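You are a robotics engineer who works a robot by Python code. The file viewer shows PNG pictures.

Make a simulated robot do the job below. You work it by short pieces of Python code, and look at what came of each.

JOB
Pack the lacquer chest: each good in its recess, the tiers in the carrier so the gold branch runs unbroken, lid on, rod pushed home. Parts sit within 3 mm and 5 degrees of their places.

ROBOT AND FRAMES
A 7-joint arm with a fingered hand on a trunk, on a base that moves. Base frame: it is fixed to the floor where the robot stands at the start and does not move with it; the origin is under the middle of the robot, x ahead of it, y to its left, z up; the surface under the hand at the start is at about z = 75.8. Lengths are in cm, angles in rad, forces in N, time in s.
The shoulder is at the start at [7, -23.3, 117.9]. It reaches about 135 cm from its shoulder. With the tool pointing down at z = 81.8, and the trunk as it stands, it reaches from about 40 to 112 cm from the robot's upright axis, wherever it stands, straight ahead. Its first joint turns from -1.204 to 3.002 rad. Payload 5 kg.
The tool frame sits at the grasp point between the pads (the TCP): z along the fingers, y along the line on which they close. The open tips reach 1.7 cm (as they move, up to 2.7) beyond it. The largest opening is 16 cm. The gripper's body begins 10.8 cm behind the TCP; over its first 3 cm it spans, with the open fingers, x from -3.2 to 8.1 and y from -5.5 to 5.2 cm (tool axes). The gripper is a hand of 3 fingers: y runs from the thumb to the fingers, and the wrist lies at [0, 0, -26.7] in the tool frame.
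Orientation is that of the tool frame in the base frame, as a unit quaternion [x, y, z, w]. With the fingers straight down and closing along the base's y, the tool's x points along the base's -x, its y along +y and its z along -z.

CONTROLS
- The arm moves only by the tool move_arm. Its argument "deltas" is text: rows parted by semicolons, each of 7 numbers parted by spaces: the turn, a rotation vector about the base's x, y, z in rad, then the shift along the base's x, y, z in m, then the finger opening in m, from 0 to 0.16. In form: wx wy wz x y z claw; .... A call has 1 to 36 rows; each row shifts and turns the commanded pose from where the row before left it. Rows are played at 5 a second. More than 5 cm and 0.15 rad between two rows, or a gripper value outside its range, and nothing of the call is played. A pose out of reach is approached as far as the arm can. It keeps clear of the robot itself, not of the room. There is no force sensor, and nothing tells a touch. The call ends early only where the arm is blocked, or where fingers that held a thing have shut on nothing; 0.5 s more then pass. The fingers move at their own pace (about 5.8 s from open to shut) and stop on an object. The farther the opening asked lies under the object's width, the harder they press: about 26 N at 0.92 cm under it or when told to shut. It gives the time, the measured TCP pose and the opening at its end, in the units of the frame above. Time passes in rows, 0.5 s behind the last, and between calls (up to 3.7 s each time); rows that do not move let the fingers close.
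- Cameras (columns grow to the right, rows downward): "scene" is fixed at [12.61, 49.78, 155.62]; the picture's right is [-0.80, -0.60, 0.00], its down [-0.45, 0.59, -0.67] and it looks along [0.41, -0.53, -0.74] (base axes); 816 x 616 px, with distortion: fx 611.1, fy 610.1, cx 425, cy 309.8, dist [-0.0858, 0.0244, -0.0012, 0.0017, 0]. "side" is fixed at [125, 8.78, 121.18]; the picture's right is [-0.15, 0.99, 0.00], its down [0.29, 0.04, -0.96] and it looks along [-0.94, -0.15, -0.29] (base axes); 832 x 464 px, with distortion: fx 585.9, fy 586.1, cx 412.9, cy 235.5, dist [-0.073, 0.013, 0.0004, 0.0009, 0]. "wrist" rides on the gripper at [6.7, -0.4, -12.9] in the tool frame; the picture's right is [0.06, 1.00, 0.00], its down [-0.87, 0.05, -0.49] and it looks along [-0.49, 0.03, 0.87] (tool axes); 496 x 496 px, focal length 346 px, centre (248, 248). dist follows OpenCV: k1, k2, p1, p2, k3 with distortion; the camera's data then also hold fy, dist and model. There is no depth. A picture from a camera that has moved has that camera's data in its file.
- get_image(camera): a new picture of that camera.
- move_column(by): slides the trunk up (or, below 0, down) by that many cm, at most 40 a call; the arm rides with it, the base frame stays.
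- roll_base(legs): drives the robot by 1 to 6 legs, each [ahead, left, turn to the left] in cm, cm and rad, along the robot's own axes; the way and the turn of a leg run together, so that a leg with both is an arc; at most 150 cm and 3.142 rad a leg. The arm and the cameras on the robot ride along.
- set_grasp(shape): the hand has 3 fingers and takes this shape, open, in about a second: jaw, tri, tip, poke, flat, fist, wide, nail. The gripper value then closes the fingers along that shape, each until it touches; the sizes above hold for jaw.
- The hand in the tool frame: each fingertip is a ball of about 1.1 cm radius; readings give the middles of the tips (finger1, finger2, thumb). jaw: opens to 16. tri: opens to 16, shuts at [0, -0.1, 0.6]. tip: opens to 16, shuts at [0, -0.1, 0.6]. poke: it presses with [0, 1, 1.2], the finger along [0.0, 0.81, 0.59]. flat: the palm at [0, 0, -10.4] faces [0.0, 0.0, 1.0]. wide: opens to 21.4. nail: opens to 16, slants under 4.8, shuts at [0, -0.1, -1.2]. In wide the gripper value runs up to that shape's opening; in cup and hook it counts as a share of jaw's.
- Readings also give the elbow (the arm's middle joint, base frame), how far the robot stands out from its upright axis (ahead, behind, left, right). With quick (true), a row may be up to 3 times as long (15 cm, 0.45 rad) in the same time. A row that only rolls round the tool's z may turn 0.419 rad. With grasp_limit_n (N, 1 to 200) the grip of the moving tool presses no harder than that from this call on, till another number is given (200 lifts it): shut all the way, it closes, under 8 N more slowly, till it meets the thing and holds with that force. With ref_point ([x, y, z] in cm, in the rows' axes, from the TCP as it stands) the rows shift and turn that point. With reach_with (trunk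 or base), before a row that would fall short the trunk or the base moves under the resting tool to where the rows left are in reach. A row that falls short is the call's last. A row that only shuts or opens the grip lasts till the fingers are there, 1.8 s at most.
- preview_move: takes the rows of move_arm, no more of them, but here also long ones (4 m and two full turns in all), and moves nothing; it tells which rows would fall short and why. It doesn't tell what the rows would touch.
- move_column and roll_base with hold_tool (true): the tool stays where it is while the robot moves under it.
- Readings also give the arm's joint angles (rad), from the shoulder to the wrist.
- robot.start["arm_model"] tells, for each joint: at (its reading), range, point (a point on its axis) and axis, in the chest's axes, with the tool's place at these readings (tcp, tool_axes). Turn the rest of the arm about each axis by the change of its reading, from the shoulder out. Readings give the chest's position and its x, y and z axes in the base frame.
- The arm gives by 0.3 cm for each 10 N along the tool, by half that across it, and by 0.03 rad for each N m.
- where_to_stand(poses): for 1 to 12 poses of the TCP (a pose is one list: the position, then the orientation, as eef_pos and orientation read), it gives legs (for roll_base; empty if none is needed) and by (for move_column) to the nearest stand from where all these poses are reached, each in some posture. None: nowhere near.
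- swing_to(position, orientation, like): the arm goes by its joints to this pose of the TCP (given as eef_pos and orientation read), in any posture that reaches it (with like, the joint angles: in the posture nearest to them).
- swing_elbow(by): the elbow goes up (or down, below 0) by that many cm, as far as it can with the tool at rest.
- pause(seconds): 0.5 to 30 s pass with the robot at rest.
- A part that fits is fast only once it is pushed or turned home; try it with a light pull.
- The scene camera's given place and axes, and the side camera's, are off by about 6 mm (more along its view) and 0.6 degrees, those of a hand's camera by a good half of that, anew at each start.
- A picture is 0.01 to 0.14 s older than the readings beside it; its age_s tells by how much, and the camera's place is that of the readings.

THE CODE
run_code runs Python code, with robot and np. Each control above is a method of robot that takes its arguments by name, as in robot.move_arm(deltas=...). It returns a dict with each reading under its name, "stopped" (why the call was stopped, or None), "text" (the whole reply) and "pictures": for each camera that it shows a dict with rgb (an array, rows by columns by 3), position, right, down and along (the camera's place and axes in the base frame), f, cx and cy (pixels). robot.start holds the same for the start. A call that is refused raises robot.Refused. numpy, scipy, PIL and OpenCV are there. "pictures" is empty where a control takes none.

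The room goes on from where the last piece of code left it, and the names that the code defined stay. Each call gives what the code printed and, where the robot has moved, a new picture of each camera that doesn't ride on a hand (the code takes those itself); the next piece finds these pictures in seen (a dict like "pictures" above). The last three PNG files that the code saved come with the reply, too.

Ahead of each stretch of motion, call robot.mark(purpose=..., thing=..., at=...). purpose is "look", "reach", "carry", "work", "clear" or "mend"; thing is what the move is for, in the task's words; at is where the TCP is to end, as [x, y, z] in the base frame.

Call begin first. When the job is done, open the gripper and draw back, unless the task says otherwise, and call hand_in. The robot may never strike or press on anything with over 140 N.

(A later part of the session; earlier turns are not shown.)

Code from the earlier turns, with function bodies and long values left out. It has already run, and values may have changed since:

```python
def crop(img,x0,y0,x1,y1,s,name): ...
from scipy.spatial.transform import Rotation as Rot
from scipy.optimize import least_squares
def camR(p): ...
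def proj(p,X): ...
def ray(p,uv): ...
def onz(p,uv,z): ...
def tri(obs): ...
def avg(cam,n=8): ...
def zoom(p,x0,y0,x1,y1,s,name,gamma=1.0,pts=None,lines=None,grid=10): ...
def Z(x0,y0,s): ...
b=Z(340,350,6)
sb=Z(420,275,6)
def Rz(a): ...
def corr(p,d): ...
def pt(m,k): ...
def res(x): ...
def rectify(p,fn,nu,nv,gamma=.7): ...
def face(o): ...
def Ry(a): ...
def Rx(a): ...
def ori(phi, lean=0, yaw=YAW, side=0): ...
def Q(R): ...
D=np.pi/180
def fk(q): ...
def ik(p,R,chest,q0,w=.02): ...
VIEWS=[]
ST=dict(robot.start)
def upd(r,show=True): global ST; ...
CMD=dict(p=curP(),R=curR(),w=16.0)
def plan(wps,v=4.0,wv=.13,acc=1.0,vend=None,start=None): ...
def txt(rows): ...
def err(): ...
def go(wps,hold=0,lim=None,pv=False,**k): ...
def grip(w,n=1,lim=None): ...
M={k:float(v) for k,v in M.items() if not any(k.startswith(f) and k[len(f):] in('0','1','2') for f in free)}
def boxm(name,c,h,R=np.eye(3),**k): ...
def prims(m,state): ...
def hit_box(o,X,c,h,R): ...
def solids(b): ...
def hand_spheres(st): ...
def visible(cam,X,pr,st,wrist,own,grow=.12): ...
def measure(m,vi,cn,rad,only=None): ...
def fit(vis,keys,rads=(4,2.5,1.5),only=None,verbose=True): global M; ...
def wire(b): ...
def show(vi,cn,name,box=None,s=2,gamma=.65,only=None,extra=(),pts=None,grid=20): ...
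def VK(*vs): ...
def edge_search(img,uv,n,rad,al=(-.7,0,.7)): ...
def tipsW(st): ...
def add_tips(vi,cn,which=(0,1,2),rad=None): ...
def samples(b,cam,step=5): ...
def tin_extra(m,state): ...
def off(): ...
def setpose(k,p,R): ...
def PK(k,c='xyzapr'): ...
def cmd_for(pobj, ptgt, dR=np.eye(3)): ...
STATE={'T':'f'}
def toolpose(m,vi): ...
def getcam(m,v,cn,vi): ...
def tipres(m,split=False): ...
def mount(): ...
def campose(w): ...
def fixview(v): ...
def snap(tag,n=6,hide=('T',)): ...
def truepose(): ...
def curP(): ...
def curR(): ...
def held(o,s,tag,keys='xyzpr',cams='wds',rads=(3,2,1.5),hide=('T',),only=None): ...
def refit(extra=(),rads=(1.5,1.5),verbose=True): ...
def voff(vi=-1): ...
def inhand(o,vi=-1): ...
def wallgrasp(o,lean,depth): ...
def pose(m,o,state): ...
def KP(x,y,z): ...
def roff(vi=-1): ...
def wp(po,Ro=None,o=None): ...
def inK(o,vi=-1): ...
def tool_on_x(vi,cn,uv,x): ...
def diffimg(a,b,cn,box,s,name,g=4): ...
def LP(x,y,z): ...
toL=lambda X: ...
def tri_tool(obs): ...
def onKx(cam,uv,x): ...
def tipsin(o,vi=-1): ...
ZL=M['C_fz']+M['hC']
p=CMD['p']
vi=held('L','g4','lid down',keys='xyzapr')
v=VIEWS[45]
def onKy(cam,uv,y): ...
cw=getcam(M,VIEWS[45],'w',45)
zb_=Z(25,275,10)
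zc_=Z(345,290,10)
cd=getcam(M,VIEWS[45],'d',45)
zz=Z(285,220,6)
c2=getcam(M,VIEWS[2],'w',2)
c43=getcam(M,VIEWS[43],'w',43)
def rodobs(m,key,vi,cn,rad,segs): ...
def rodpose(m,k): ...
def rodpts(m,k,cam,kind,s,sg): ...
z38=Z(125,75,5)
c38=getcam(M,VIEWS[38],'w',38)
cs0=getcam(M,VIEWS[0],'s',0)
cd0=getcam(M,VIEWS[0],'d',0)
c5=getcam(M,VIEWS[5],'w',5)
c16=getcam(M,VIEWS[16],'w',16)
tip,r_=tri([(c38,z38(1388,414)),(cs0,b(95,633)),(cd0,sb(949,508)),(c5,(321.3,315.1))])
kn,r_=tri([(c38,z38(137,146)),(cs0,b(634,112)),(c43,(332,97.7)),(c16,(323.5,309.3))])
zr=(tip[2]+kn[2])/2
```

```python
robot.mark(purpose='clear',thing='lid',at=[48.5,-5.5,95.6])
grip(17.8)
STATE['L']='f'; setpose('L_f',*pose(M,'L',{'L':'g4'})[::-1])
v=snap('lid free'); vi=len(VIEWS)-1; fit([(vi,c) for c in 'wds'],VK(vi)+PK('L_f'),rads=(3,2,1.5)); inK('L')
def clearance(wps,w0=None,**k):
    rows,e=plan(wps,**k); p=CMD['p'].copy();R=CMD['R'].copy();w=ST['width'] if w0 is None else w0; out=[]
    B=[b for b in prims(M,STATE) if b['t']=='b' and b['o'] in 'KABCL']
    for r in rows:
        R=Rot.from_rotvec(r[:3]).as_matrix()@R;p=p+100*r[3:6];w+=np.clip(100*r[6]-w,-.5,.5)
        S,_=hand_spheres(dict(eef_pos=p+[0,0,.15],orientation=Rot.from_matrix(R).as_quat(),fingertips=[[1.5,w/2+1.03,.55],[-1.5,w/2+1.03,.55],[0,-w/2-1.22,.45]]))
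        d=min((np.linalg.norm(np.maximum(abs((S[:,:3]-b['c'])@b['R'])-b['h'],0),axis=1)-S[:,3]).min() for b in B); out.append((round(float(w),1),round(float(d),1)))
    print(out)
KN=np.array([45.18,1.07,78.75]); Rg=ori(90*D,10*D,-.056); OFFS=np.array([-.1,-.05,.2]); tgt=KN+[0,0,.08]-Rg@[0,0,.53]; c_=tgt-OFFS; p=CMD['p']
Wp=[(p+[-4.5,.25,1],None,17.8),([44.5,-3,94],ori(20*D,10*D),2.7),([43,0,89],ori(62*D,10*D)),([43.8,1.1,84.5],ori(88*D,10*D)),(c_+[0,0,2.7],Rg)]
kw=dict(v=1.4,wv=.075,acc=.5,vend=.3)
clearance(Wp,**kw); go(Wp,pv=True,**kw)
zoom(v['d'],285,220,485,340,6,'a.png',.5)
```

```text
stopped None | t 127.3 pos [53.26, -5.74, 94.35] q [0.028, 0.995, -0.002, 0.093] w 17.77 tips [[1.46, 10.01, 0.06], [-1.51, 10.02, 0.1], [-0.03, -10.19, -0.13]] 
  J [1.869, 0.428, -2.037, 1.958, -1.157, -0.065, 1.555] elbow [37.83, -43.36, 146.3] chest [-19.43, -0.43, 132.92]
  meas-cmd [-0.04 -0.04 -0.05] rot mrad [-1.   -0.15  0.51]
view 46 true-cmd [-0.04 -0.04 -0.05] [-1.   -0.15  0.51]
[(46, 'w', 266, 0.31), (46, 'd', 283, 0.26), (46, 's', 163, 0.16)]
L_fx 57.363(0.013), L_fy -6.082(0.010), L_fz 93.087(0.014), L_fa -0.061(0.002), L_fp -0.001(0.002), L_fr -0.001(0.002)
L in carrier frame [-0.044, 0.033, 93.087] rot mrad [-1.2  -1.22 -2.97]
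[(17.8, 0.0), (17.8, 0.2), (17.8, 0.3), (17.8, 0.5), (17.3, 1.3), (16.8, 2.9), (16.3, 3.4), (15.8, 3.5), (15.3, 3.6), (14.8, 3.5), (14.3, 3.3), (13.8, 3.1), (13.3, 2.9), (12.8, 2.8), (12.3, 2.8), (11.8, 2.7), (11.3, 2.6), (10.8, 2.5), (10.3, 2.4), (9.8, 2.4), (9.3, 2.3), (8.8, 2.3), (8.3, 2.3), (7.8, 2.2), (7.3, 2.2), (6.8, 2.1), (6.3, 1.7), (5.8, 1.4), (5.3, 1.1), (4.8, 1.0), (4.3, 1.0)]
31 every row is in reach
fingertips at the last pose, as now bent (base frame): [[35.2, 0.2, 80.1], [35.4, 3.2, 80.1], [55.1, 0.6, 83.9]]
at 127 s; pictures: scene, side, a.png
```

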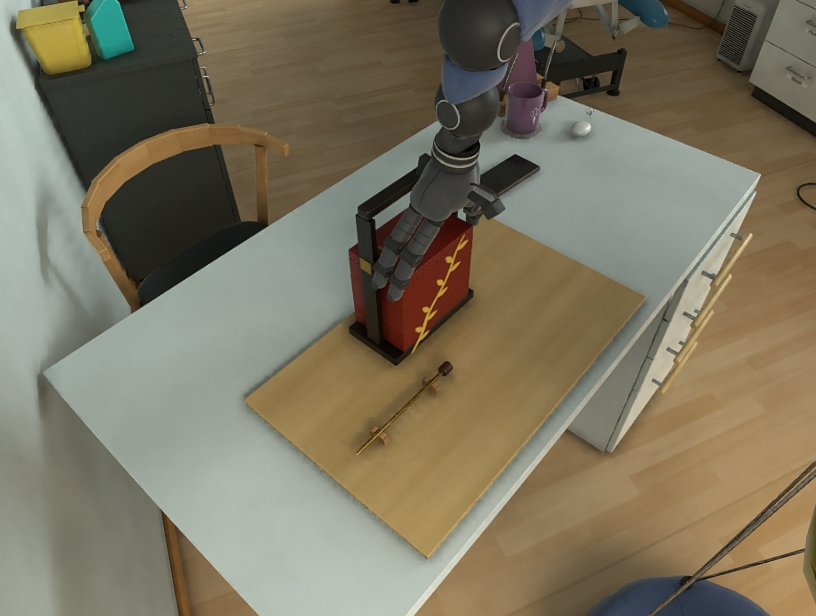

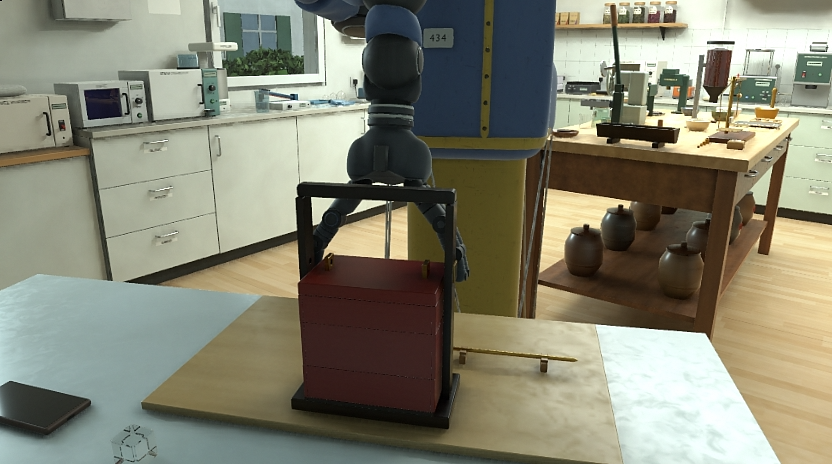

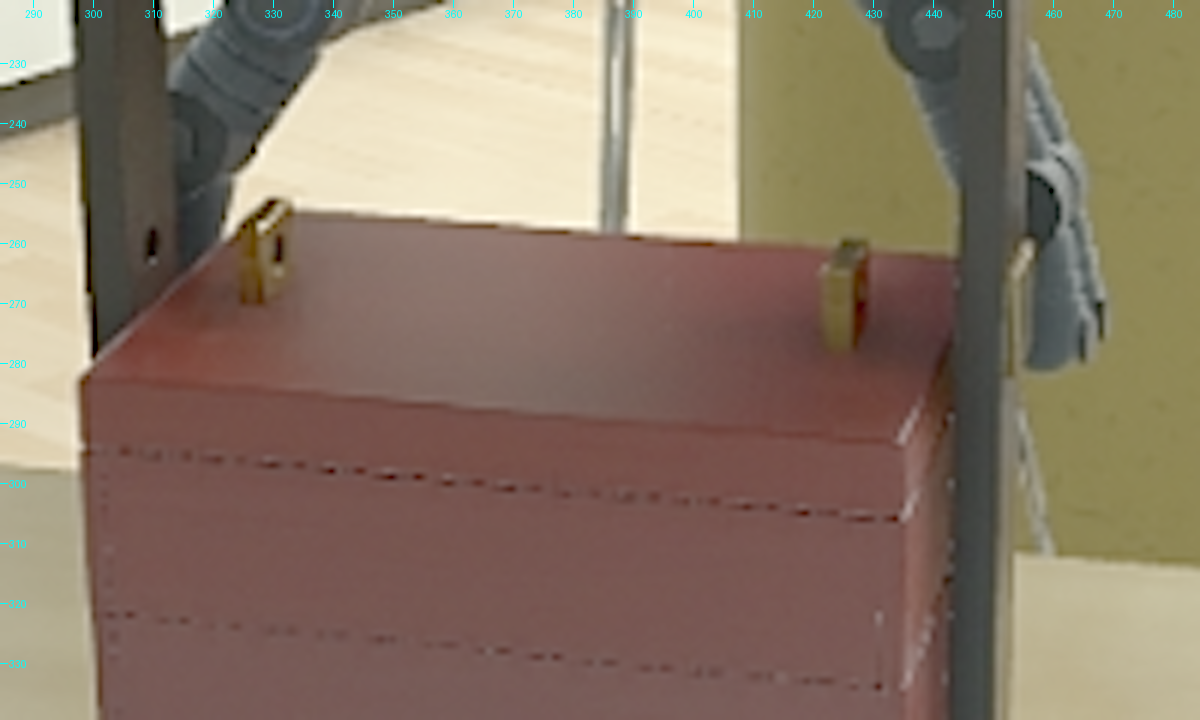

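```python
robot.mark(purpose='reach',thing='rod, by its knob',at=[float(x) for x in tgt])
go(Wp,**kw)
v=snap('rod over'); vi=len(VIEWS)-1; fit([(vi,c) for c in 'w'],VK(vi),rads=(3,2,1.5)); print(voff())
def rodlines(k):
    p0,ax=rodpose(M,k); e1=np.cross(ax,[0,0,1]);e1/=np.linalg.norm(e1);e2=np.cross(e1,ax);a_=np.linspace(0,2*np.pi,25)[:,None]; C=np.cos(a_)*e1+np.sin(a_)*e2
    return [p0+np.linspace(0,M['RL'],12)[:,None]*ax,p0+M['Rkr']*C,p0-M['Rkl']*ax+M['Rkr']*C]
M.update(R_0x=45.22,R_0y=2.06,R_0z=78.75,R_0a=-.056,R_0r=0.,Rr=.275,Rkr=.87,Rkl=2.0)
show(vi,'w','c.png',only='KB',extra=rodlines('R_0'))
```

```text
stopped None | t 133.9 pos [45.22, 1.12, 82.03] q [-0.683, 0.725, -0.063, 0.061] w 2.76 tips [[1.5, 2.47, 0.61], [-1.53, 2.4, 0.51], [-0.01, -2.63, 0.53]] 
  J [1.784, 0.23, -2.196, 2.0, -0.995, -0.211, 0.187] elbow [41.69, -33.28, 142.39] chest [-19.43, -0.38, 132.61]
  meas-cmd [-0.03 -0.02  0.17] rot mrad [ 2.89 -0.97 -2.87]
view 47 true-cmd [-0.03 -0.02  0.17] [ 2.89 -0.97 -2.87]
[(47, 'w', 24, 0.55)]

[-0.02 -0.02  0.21]
at 134 s; pictures: scene, side, c.png
```

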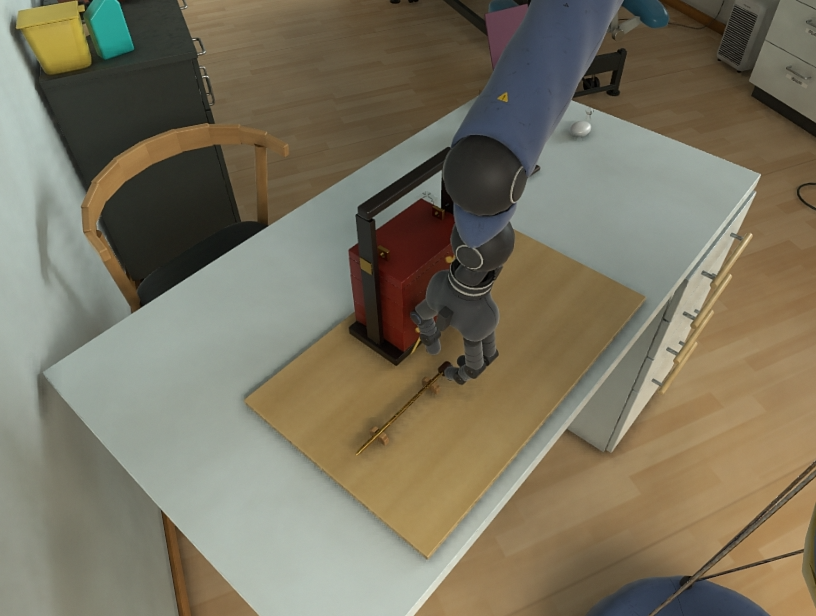

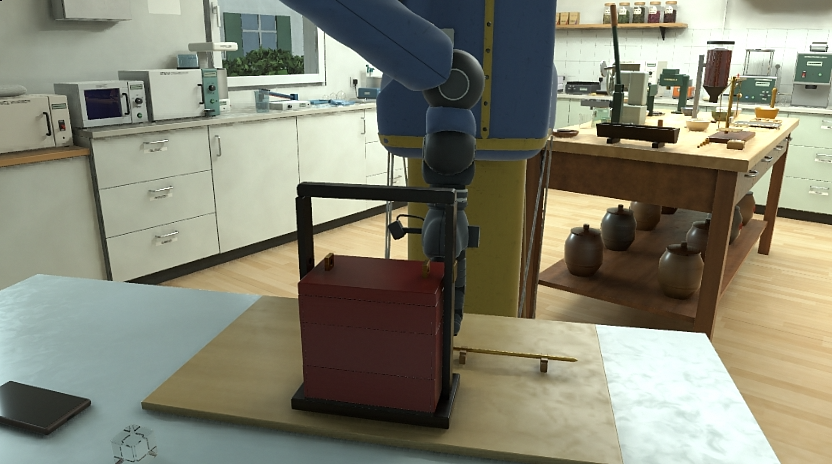

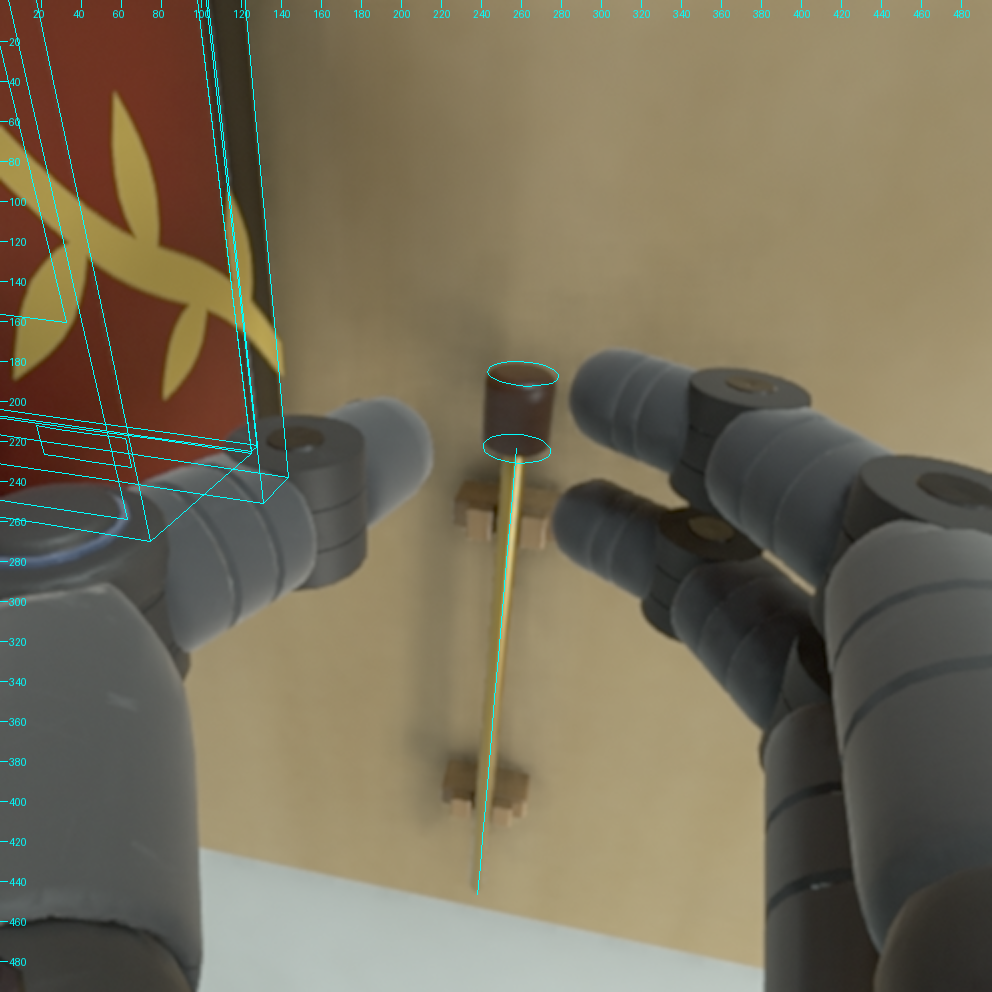

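```python
o=np.array([-.04,-.04,.24]); c_=tgt-o+[.03,0,0]
go([(c_+[0,0,1.3],Rg),(c_,Rg)],v=1,acc=.4)
grip(0,2,lim=20)
v=snap('rod grip'); vi=len(VIEWS)-1; fit([(vi,c) for c in 'w'],VK(vi),rads=(3,2,1.5)); print(voff()); p,Rt,_=toolpose(M,vi); print([p+Rt@t-KN for t in ST['fingertips']])
show(vi,'w','c.png',(150,130,370,470),3,only='',extra=rodlines('R_0')); show(vi,'s','b.png',(340,320,520,470),6,only='',extra=rodlines('R_0')); show(vi,'d','a.png',(440,310,600,390),7,only='',extra=rodlines('R_0'))
```

```text
stopped None | t 135.6 pos [45.01, 1.14, 79.35] q [-0.683, 0.725, -0.063, 0.061] w 2.76 tips [[1.5, 2.47, 0.61], [-1.53, 2.4, 0.51], [-0.01, -2.63, 0.53]] 
  J [1.751, 0.22, -2.222, 1.977, -0.97, -0.239, 0.175] elbow [42.06, -32.78, 140.48] chest [-19.43, -0.37, 132.58]
  meas-cmd [-0.08 -0.15  0.13] rot mrad [ 3.66 -1.42 -3.63]
stopped None | t 137.0 pos [45.09, 1.05, 79.25] q [-0.683, 0.725, -0.063, 0.062] w 1.24 tips [[1.5, 1.58, 0.64], [-1.48, 1.56, 0.58], [-0.01, -1.67, 0.46]] 
  J [1.751, 0.22, -2.222, 1.976, -0.97, -0.241, 0.175] elbow [42.06, -32.78, 140.48] chest [-19.39, -0.38, 132.58]
  meas-cmd [ 0.09 -0.03  0.08] rot mrad [ 5.1  -1.16 -4.86]
view 48 true-cmd [ 0.09 -0.03  0.08] [ 5.1  -1.16 -4.86]
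[(48, 'w', 25, 0.64)]

[ 0.06 -0.03  0.13]
[array([-1.5 , -1.39, -0.42]), array([-1.31,  1.59, -0.34]), array([ 1.76, -0.07,  0.33])]
at 137 s; pictures: scene, side, c.png, b.png, a.png
```

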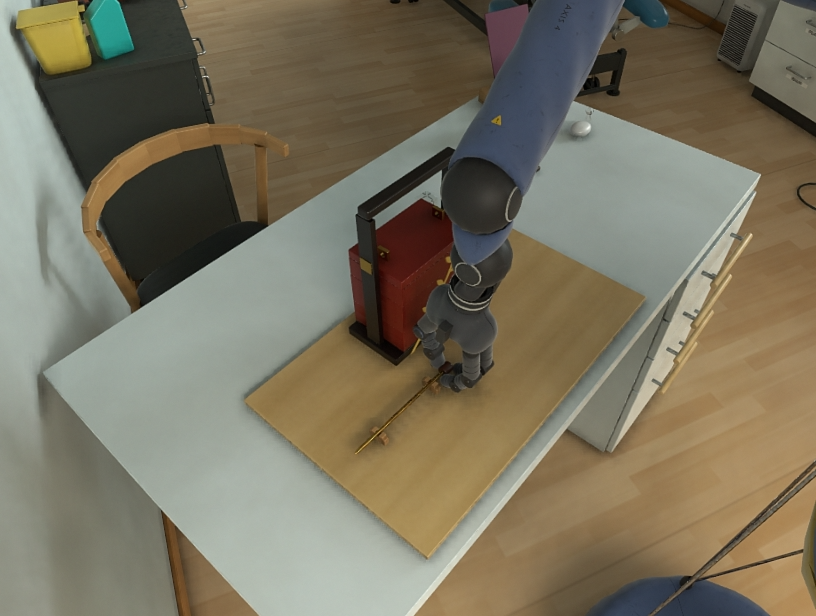

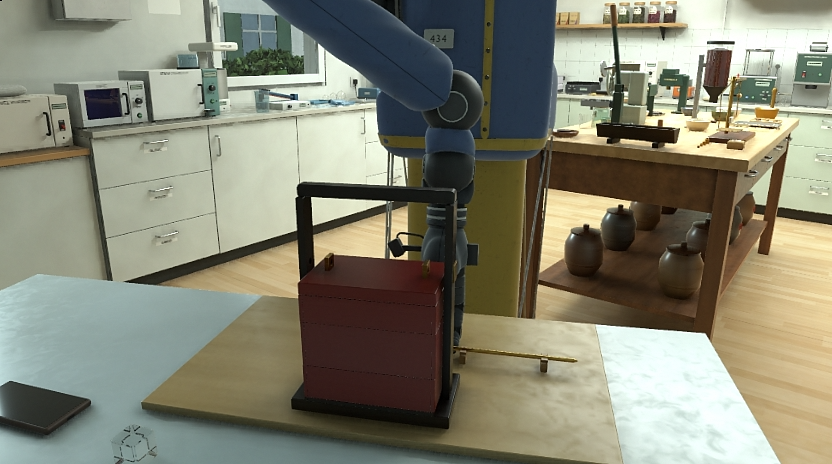

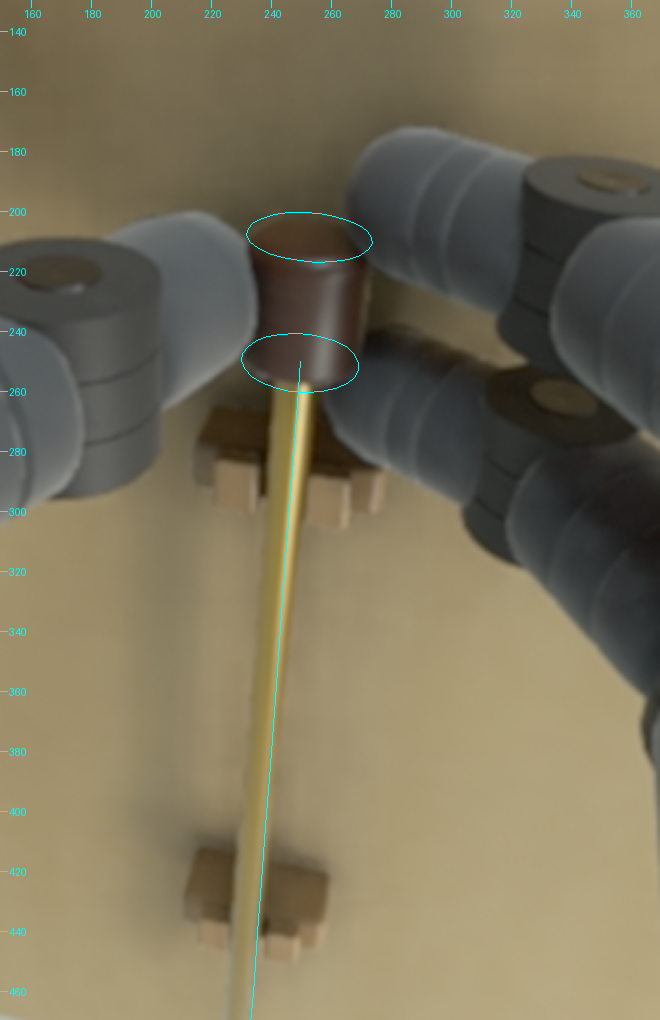

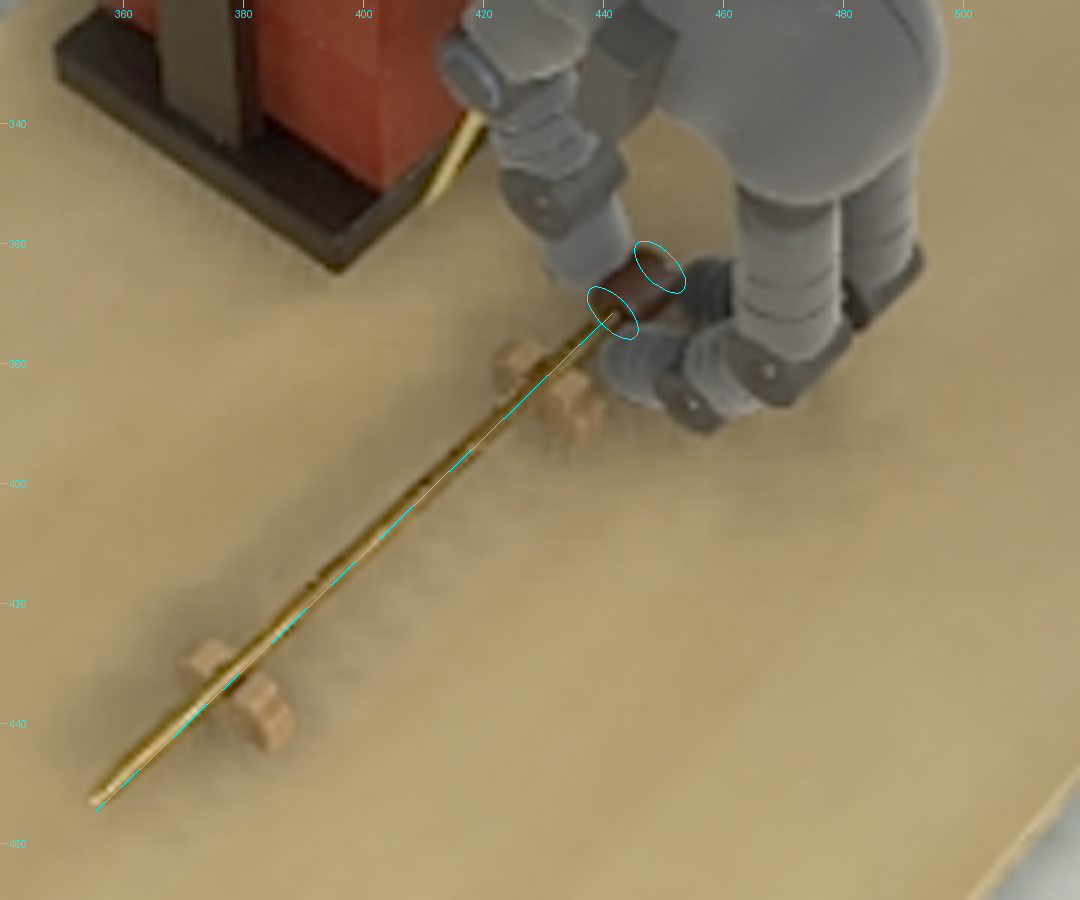

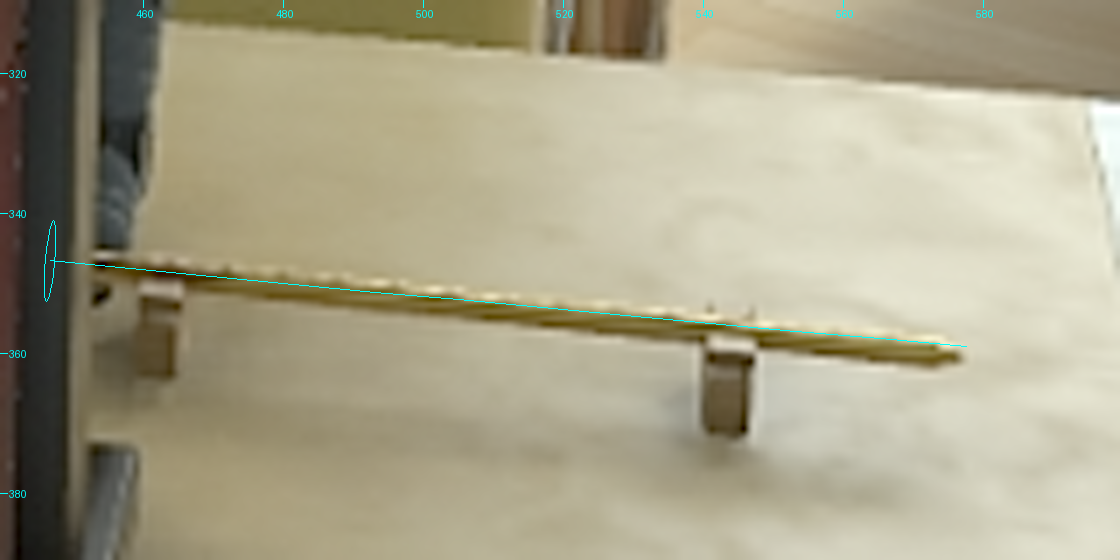

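```python
ZH=95.83
robot.mark(purpose='carry',thing='rod to the hole in the right post',at=[float(x) for x in KP(0,-31,ZH+.5)])
p,Rt,_=toolpose(M,48); p0,ax=rodpose(M,'R_0'); RH=(Rt.T@(p0-p),Rt.T@ax)
go([(CMD['p']+[-.1,0,3.0],Rx(.02)@CMD['R'])],v=1,acc=.35)
def setrod(k,p0,ax): M.update({k+'x':p0[0],k+'y':p0[1],k+'z':p0[2],k+'a':float(np.arctan2(-ax[0],ax[1])),k+'r':float(np.arcsin(ax[2]))})
v=snap('rod lift'); vi=len(VIEWS)-1; p,Rt,_=toolpose(M,vi); setrod('R_1',p+Rt@RH[0],Rt@RH[1])
show(vi,'w','c.png',(150,130,370,496),3,only='',extra=rodlines('R_1')); show(vi,'s','b.png',(330,320,520,470),6,only='',extra=rodlines('R_1')); show(vi,'d','a.png',(440,300,600,390),7,only='',extra=rodlines('R_1'))
```

```text
stopped None | t 138.5 pos [45.11, 1.19, 82.36] q [-0.683, 0.725, -0.06, 0.066] w 1.24 tips [[1.5, 1.58, 0.64], [-1.48, 1.56, 0.58], [-0.01, -1.67, 0.46]] 
  J [1.787, 0.239, -2.194, 2.011, -0.988, -0.216, 0.188] elbow [41.57, -33.38, 142.54] chest [-19.43, -0.38, 132.58]
  meas-cmd [ 0.   -0.03  0.24] rot mrad [-4.86 -3.61 -3.95]
view 49 true-cmd [ 0.   -0.03  0.24] [-4.86 -3.61 -3.95]
at 139 s; pictures: scene, side, c.png, b.png, a.png
```

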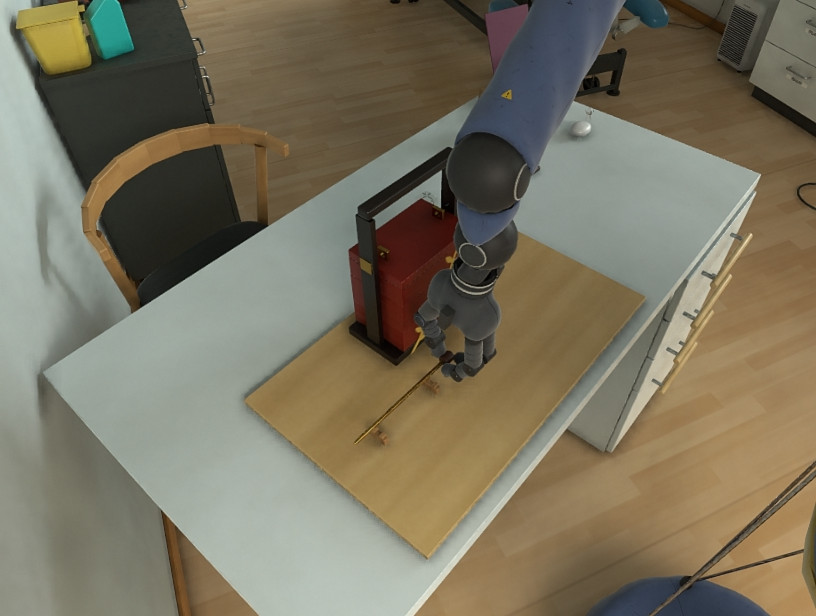

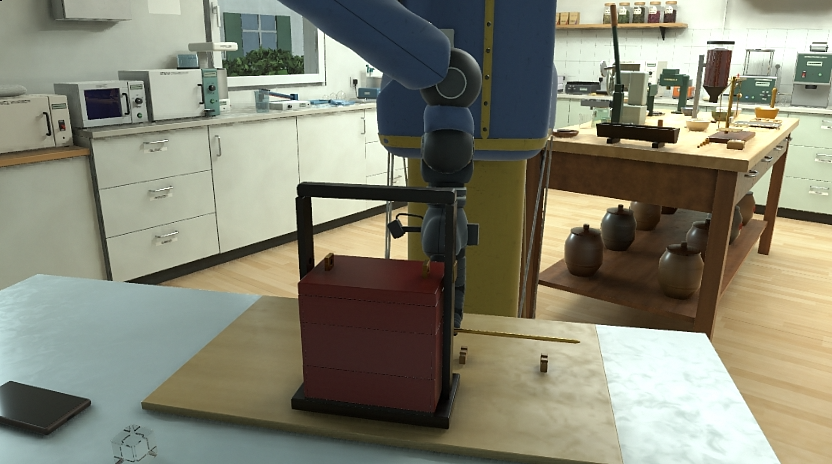

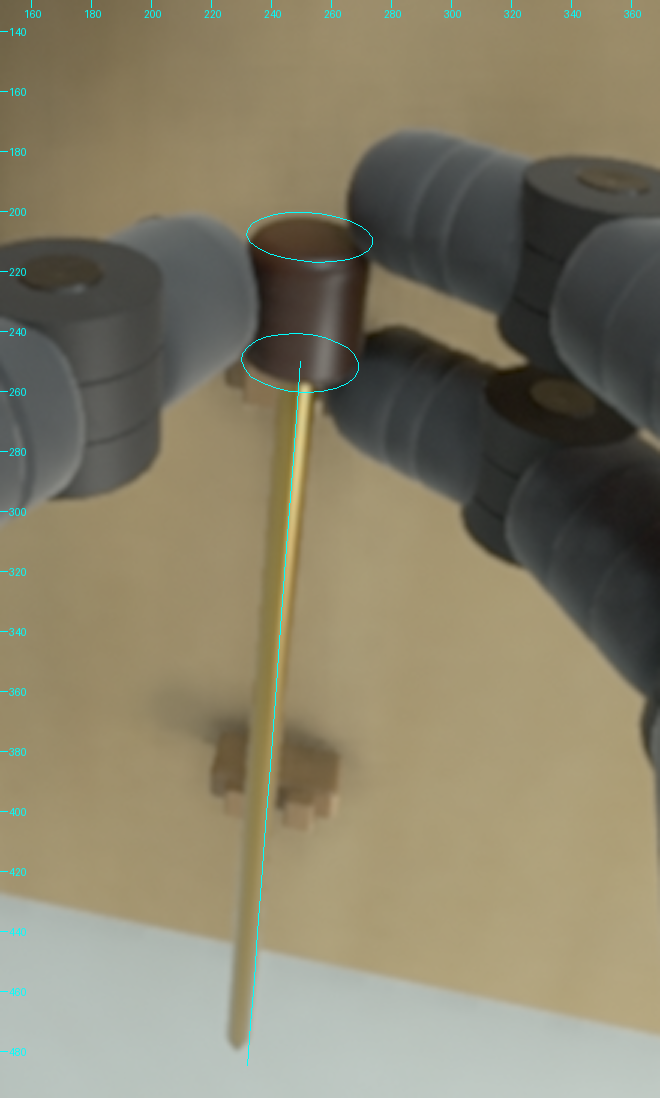

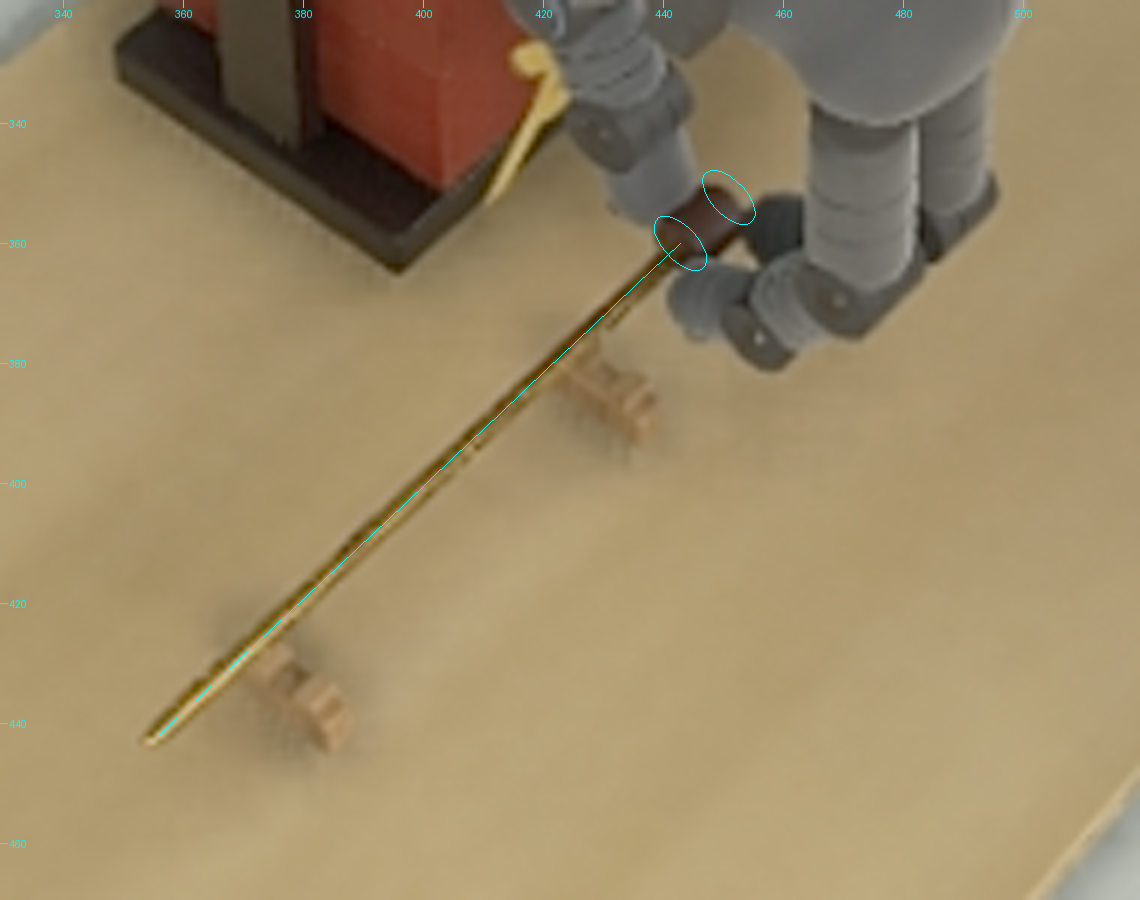

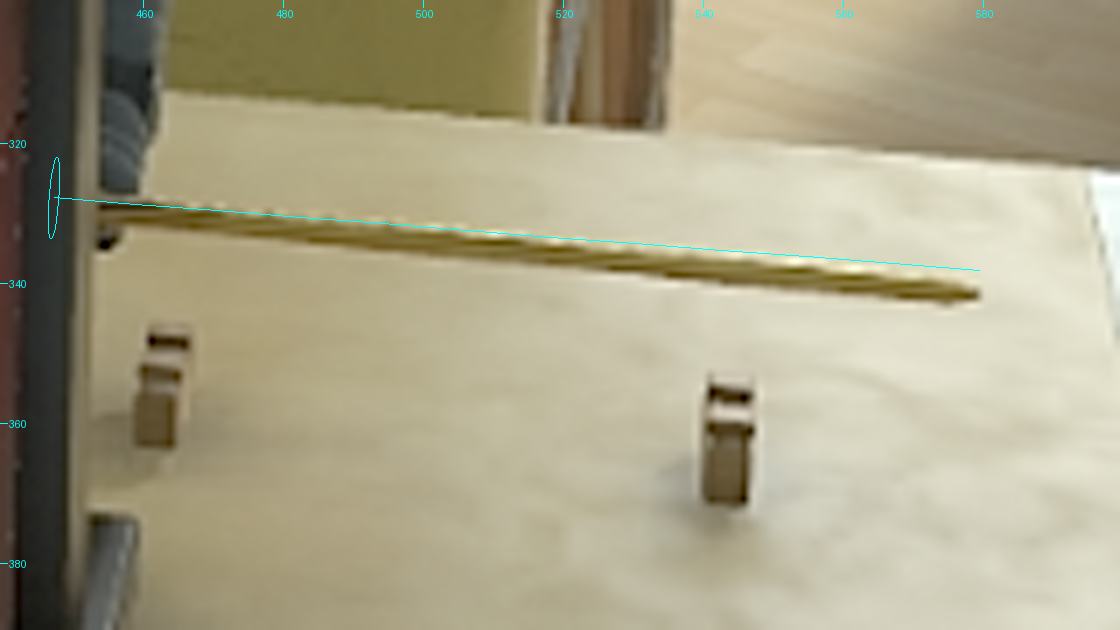

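```python
def rodfit(key,vi,cams='wds',rads=(3,2,1.5),smin=1.5,smax=18.3,keys='xzar',pts=()):
    ks=[key+c for c in keys]
    for rad in rads:
        OB=[o for cn in cams for o in rodobs(M,key,vi,cn,rad if cn=='w' else min(rad,1.6),[('Rr',np.arange(smin,smax,.5))])]
        cc={cn:getcam(M,VIEWS[vi],cn,vi) for cn in 'wds'}
        def res(x):
            m=dict(M);m.update(zip(ks,x));r=[]
            for _,cn,kind,s,sg,q,n in OB:
                r+=list((((proj(cc[cn],rodpts(m,key,cc[cn],kind,s,sg))-q)*n).sum(1)+x[len(ks)+'wds'.index(cn)])/(1. if cn=='w' else .4))
            p0,ax=rodpose(m,key)
            for cn,s,uv in pts: r+=list(2*(proj(cc[cn],p0+s*ax)[0]-uv)/(1. if cn=='w' else .4))
            return np.r_[r,x[len(ks):]]
        s=least_squares(res,[M[k] for k in ks]+[0,0,0],loss='soft_l1',x_scale='jac'); M.update(zip(ks,map(float,s.x)))
    print([(o[1],o[4],len(o[3])) for o in OB],'rms',np.sqrt(np.mean(s.fun**2)).round(2),'bias',s.x[-3:])
def rodK(key):
    p0,ax=rodpose(M,key);Rk=Rz(M['Ka']); a_=Rk.T@(p0-KP(0,0,0)); b_=Rk.T@(p0+M['RL']*ax-KP(0,0,0)); print('knob face',np.round(a_,3).tolist(),'tip',np.round(b_,3).tolist()); return a_,b_
cw,cd,cs_=[getcam(M,VIEWS[vi],c,vi) for c in 'wds']
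tip,r_=tri([(cw,Z(150,130,3)(237,1052)),(cs_,Z(330,320,6)(144,746)),(cd,Z(440,300,7)(982,294))]); print(tip,r_)
p0=rodpose(M,'R_1')[0]+[0,0,-.15]; print(np.linalg.norm(tip-p0)); setrod('R_1',p0,(tip-p0)/np.linalg.norm(tip-p0)); rodK('R_1'); rodfit('R_1',vi); rodK('R_1')
def rodwp(key,vi,pk,axis,Rnom,o):
    p,Rt,_=toolpose(M,vi); p0,ax=rodpose(M,key); hp,ha=Rt.T@(p0-p),Rt.T@ax
    R=Rot.from_rotvec(np.cross(Rnom@ha,axis)).as_matrix()@Rnom
    return np.array(pk)-R@hp-o,R
AX=Rz(M['Ka'])@[0,1,0]; o=np.array([-.06,-.05,.12])
cF,RF=rodwp('R_1',vi,KP(0,-30.2,ZH),AX,ori(90*D,3*D),o); print(cF)
Wp=[([43.5,-4,87],None),([42,-22,94.5],ori(90*D,8*D)),([45,-36,96.6],ori(90*D,5*D)),(cF+[-4,-.6,0],RF),(cF,RF)]
clearance(Wp,v=3.2,acc=.6,vend=.4); go(Wp,pv=True,v=3.2,acc=.6,vend=.4)
```

```text
[46.42 21.47 81.74] [array([ 0.7, -1.1]), array([-0.5, -0.1]), array([-0. , -0.4])]
19.45156639219048
knob face [-12.795, 7.454, 81.719] tip [-12.561, 26.853, 81.736]
[('w', -1, 32), ('w', 1, 22), ('d', -1, 32), ('d', 1, 33), ('s', -1, 33), ('s', 1, 34)] rms 0.86 bias [-0.34 -0.17 -0.96]
knob face [-12.688, 7.461, 81.714] tip [-12.435, 26.859, 81.684]
[ 55.7  -37.2   96.34]
[(0.7, 2.1), (0.2, 2.5), (0.0, 2.8), (0.0, 3.2), (0.0, 3.5), (0.0, 3.8), (0.0, 4.0), (0.0, 4.5), (0.0, 5.3), (0.0, 7.0), (0.0, 9.3), (0.0, 11.8), (0.0, 14.1), (0.0, 16.3), (0.0, 18.4), (0.0, 19.5), (0.0, 19.4), (0.0, 19.3), (0.0, 19.1), (0.0, 18.9), (0.0, 18.6), (0.0, 18.4), (0.0, 18.4)]
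23 every row is in reach
fingertips at the last pose, as now bent (base frame): [[54.0, -38.6, 95.8], [54.1, -35.6, 95.9], [57.4, -37.3, 96.2]]
at 139 s; pictures: scene, side
```

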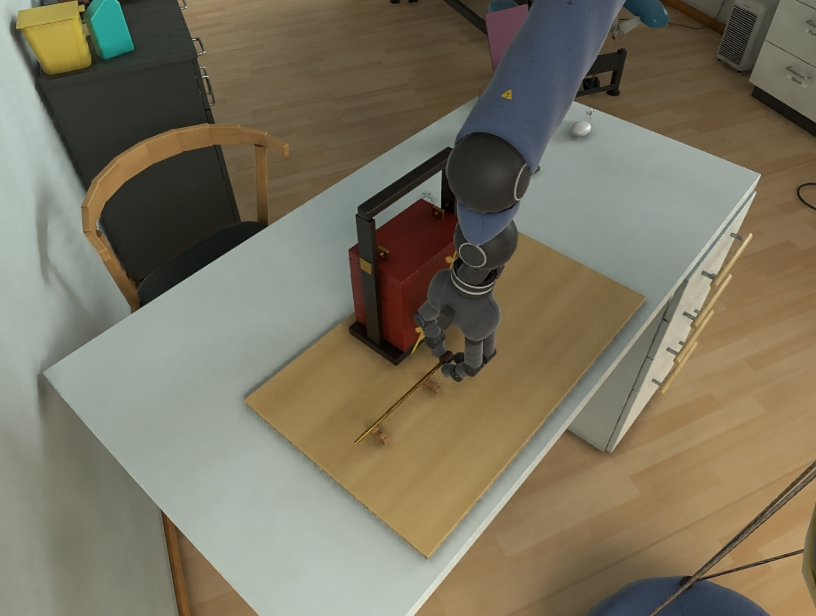

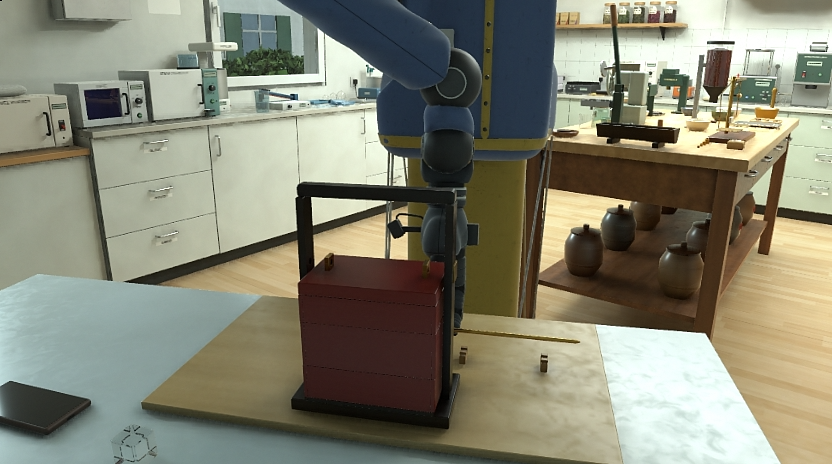

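```python
r=go(Wp,v=3.2,acc=.6,vend=.4)
v=snap('rod_pre')
vi=len(VIEWS)-1; print(vi, VIEWS[vi].keys())
from PIL import Image
Image.fromarray(VIEWS[vi]['w']['rgb']).resize((992,992),Image.LANCZOS).save('w.png')
```

```text
stopped None | t 144.1 pos [55.68, -37.0, 96.51] q [-0.69, 0.723, -0.014, 0.026] w 1.25 tips [[1.5, 1.58, 0.64], [-1.48, 1.56, 0.58], [-0.01, -1.67, 0.46]] 
  J [1.993, 0.874, -2.196, 1.852, -1.173, 0.134, -0.59] elbow [23.0, -64.18, 146.52] chest [-19.5, -0.57, 132.91]
  meas-cmd [-0.05 -0.08  0.06] rot mrad [-0.33 -3.26  1.8 ]
view 50 true-cmd [-0.05 -0.08  0.06] [-0.33 -3.26  1.8 ]
50 dict_keys(['tag', 'st', 'w', 's', 'd', 'cmd', 'state', 'hide', 'raw'])
at 144 s; pictures: scene, side, w.png
```

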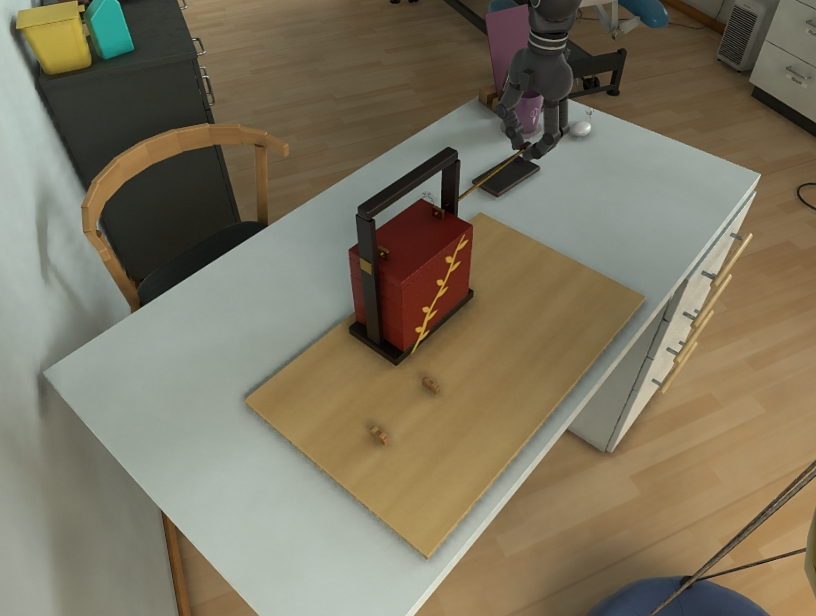

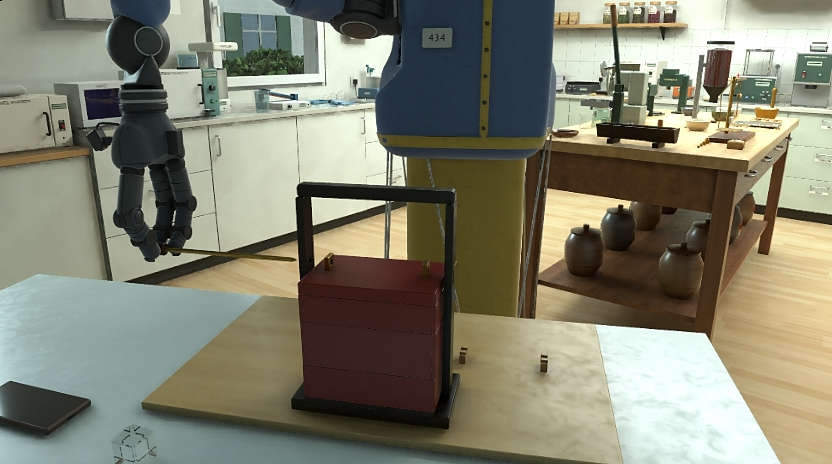

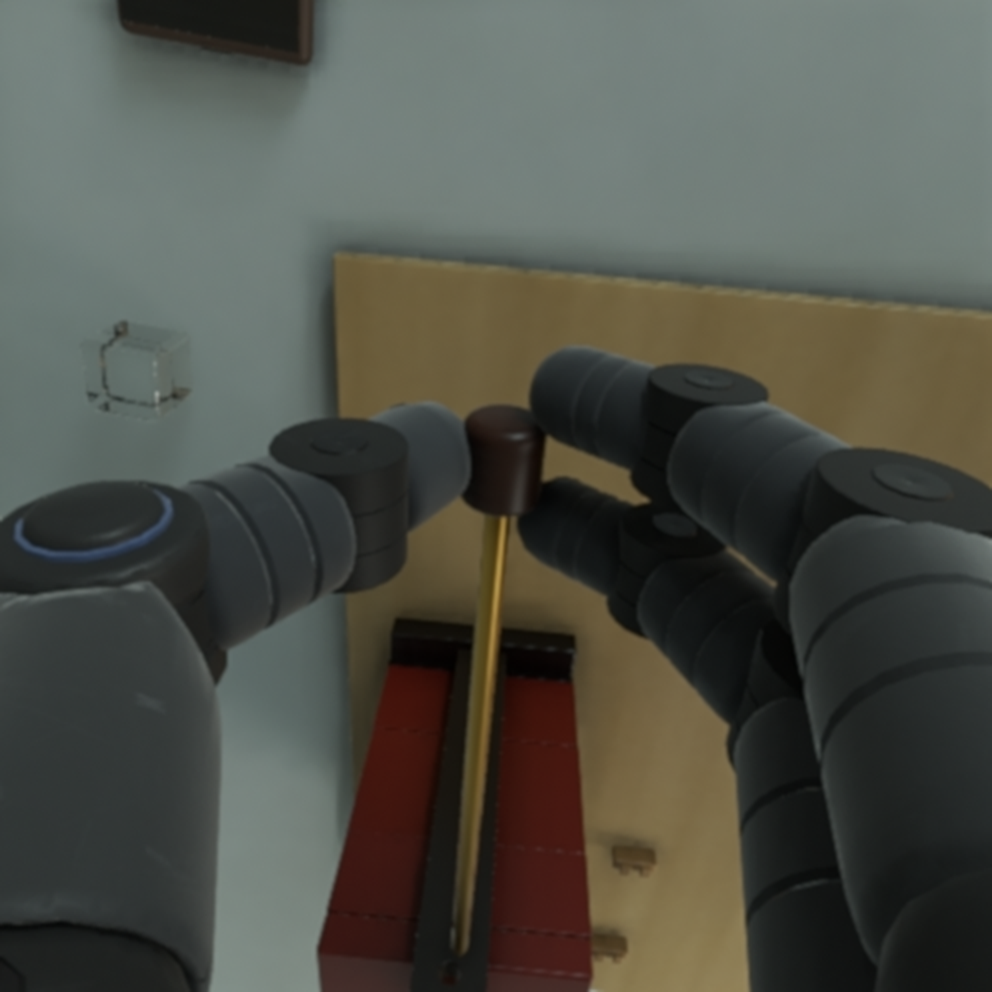

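```python
fit([(vi,'w')],VK(vi),rads=(3,2,1.5))
tp49=toolpose(M,49); tp=toolpose(M,vi); rp=rodpose(M,'R_1')
print(tp49,tp,rp)
```

```text
[(50, 'w', 118, 0.29)]

(array([45.06,  1.09, 82.35]), array([[-0.06, -0.98,  0.18],
       [-1.  ,  0.06,  0.  ],
       [-0.02, -0.18, -0.98]]), array([[1., 0., 0.],
       [0., 1., 0.],
       [0., 0., 1.]])) (array([ 55.54, -37.26,  96.55]), array([[-0.05, -1.  ,  0.05],
       [-1.  ,  0.05,  0.02],
       [-0.02, -0.05, -1.  ]]), array([[ 1., -0.,  0.],
       [ 0.,  1.,  0.],
       [-0., -0.,  1.]])) (array([45.17,  2.06, 81.71]), array([ 0.07,  1.  , -0.  ]))
at 144 s; pictures: none, as the robot has not moved
```

```python
def predrod(k_new,v_new,k_old,v_old):
    p0,R0,_=toolpose(M,v_old); p1,R1,_=toolpose(M,v_new); a,ax=rodpose(M,k_old)
    setrod(k_new,p1+R1@R0.T@(a-p0),R1@R0.T@ax)
predrod('R_2',vi,'R_1',49)
print('pred',rodK('R_2'))
rodfit('R_2',vi)
print(rodK('R_2'))
show(vi,'w','a.png',box=(190,400,270,496),s=10,gamma=.5,extra=rodlines('R_2'))
zoom(VIEWS[vi]['w'],190,400,270,496,10,'b.png',gamma=.5)
zoom(VIEWS[vi]['d'],260,235,350,290,12,'c.png',gamma=.55)
```

```text
knob face [-0.098, -30.214, 95.917] tip [-0.148, -10.814, 95.909]
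pred (array([ -0.1 , -30.21,  95.92]), array([ -0.15, -10.81,  95.91]))
[('w', -1, 34), ('w', 1, 34), ('d', -1, 29), ('d', 1, 31), ('s', -1, 32), ('s', 1, 24)] rms 1.31 bias [0.64 0.09 0.15]
knob face [-0.114, -30.215, 95.86] tip [-0.261, -10.817, 95.683]
(array([ -0.11, -30.22,  95.86]), array([ -0.26, -10.82,  95.68]))
at 144 s; pictures: a.png, b.png, c.png
```

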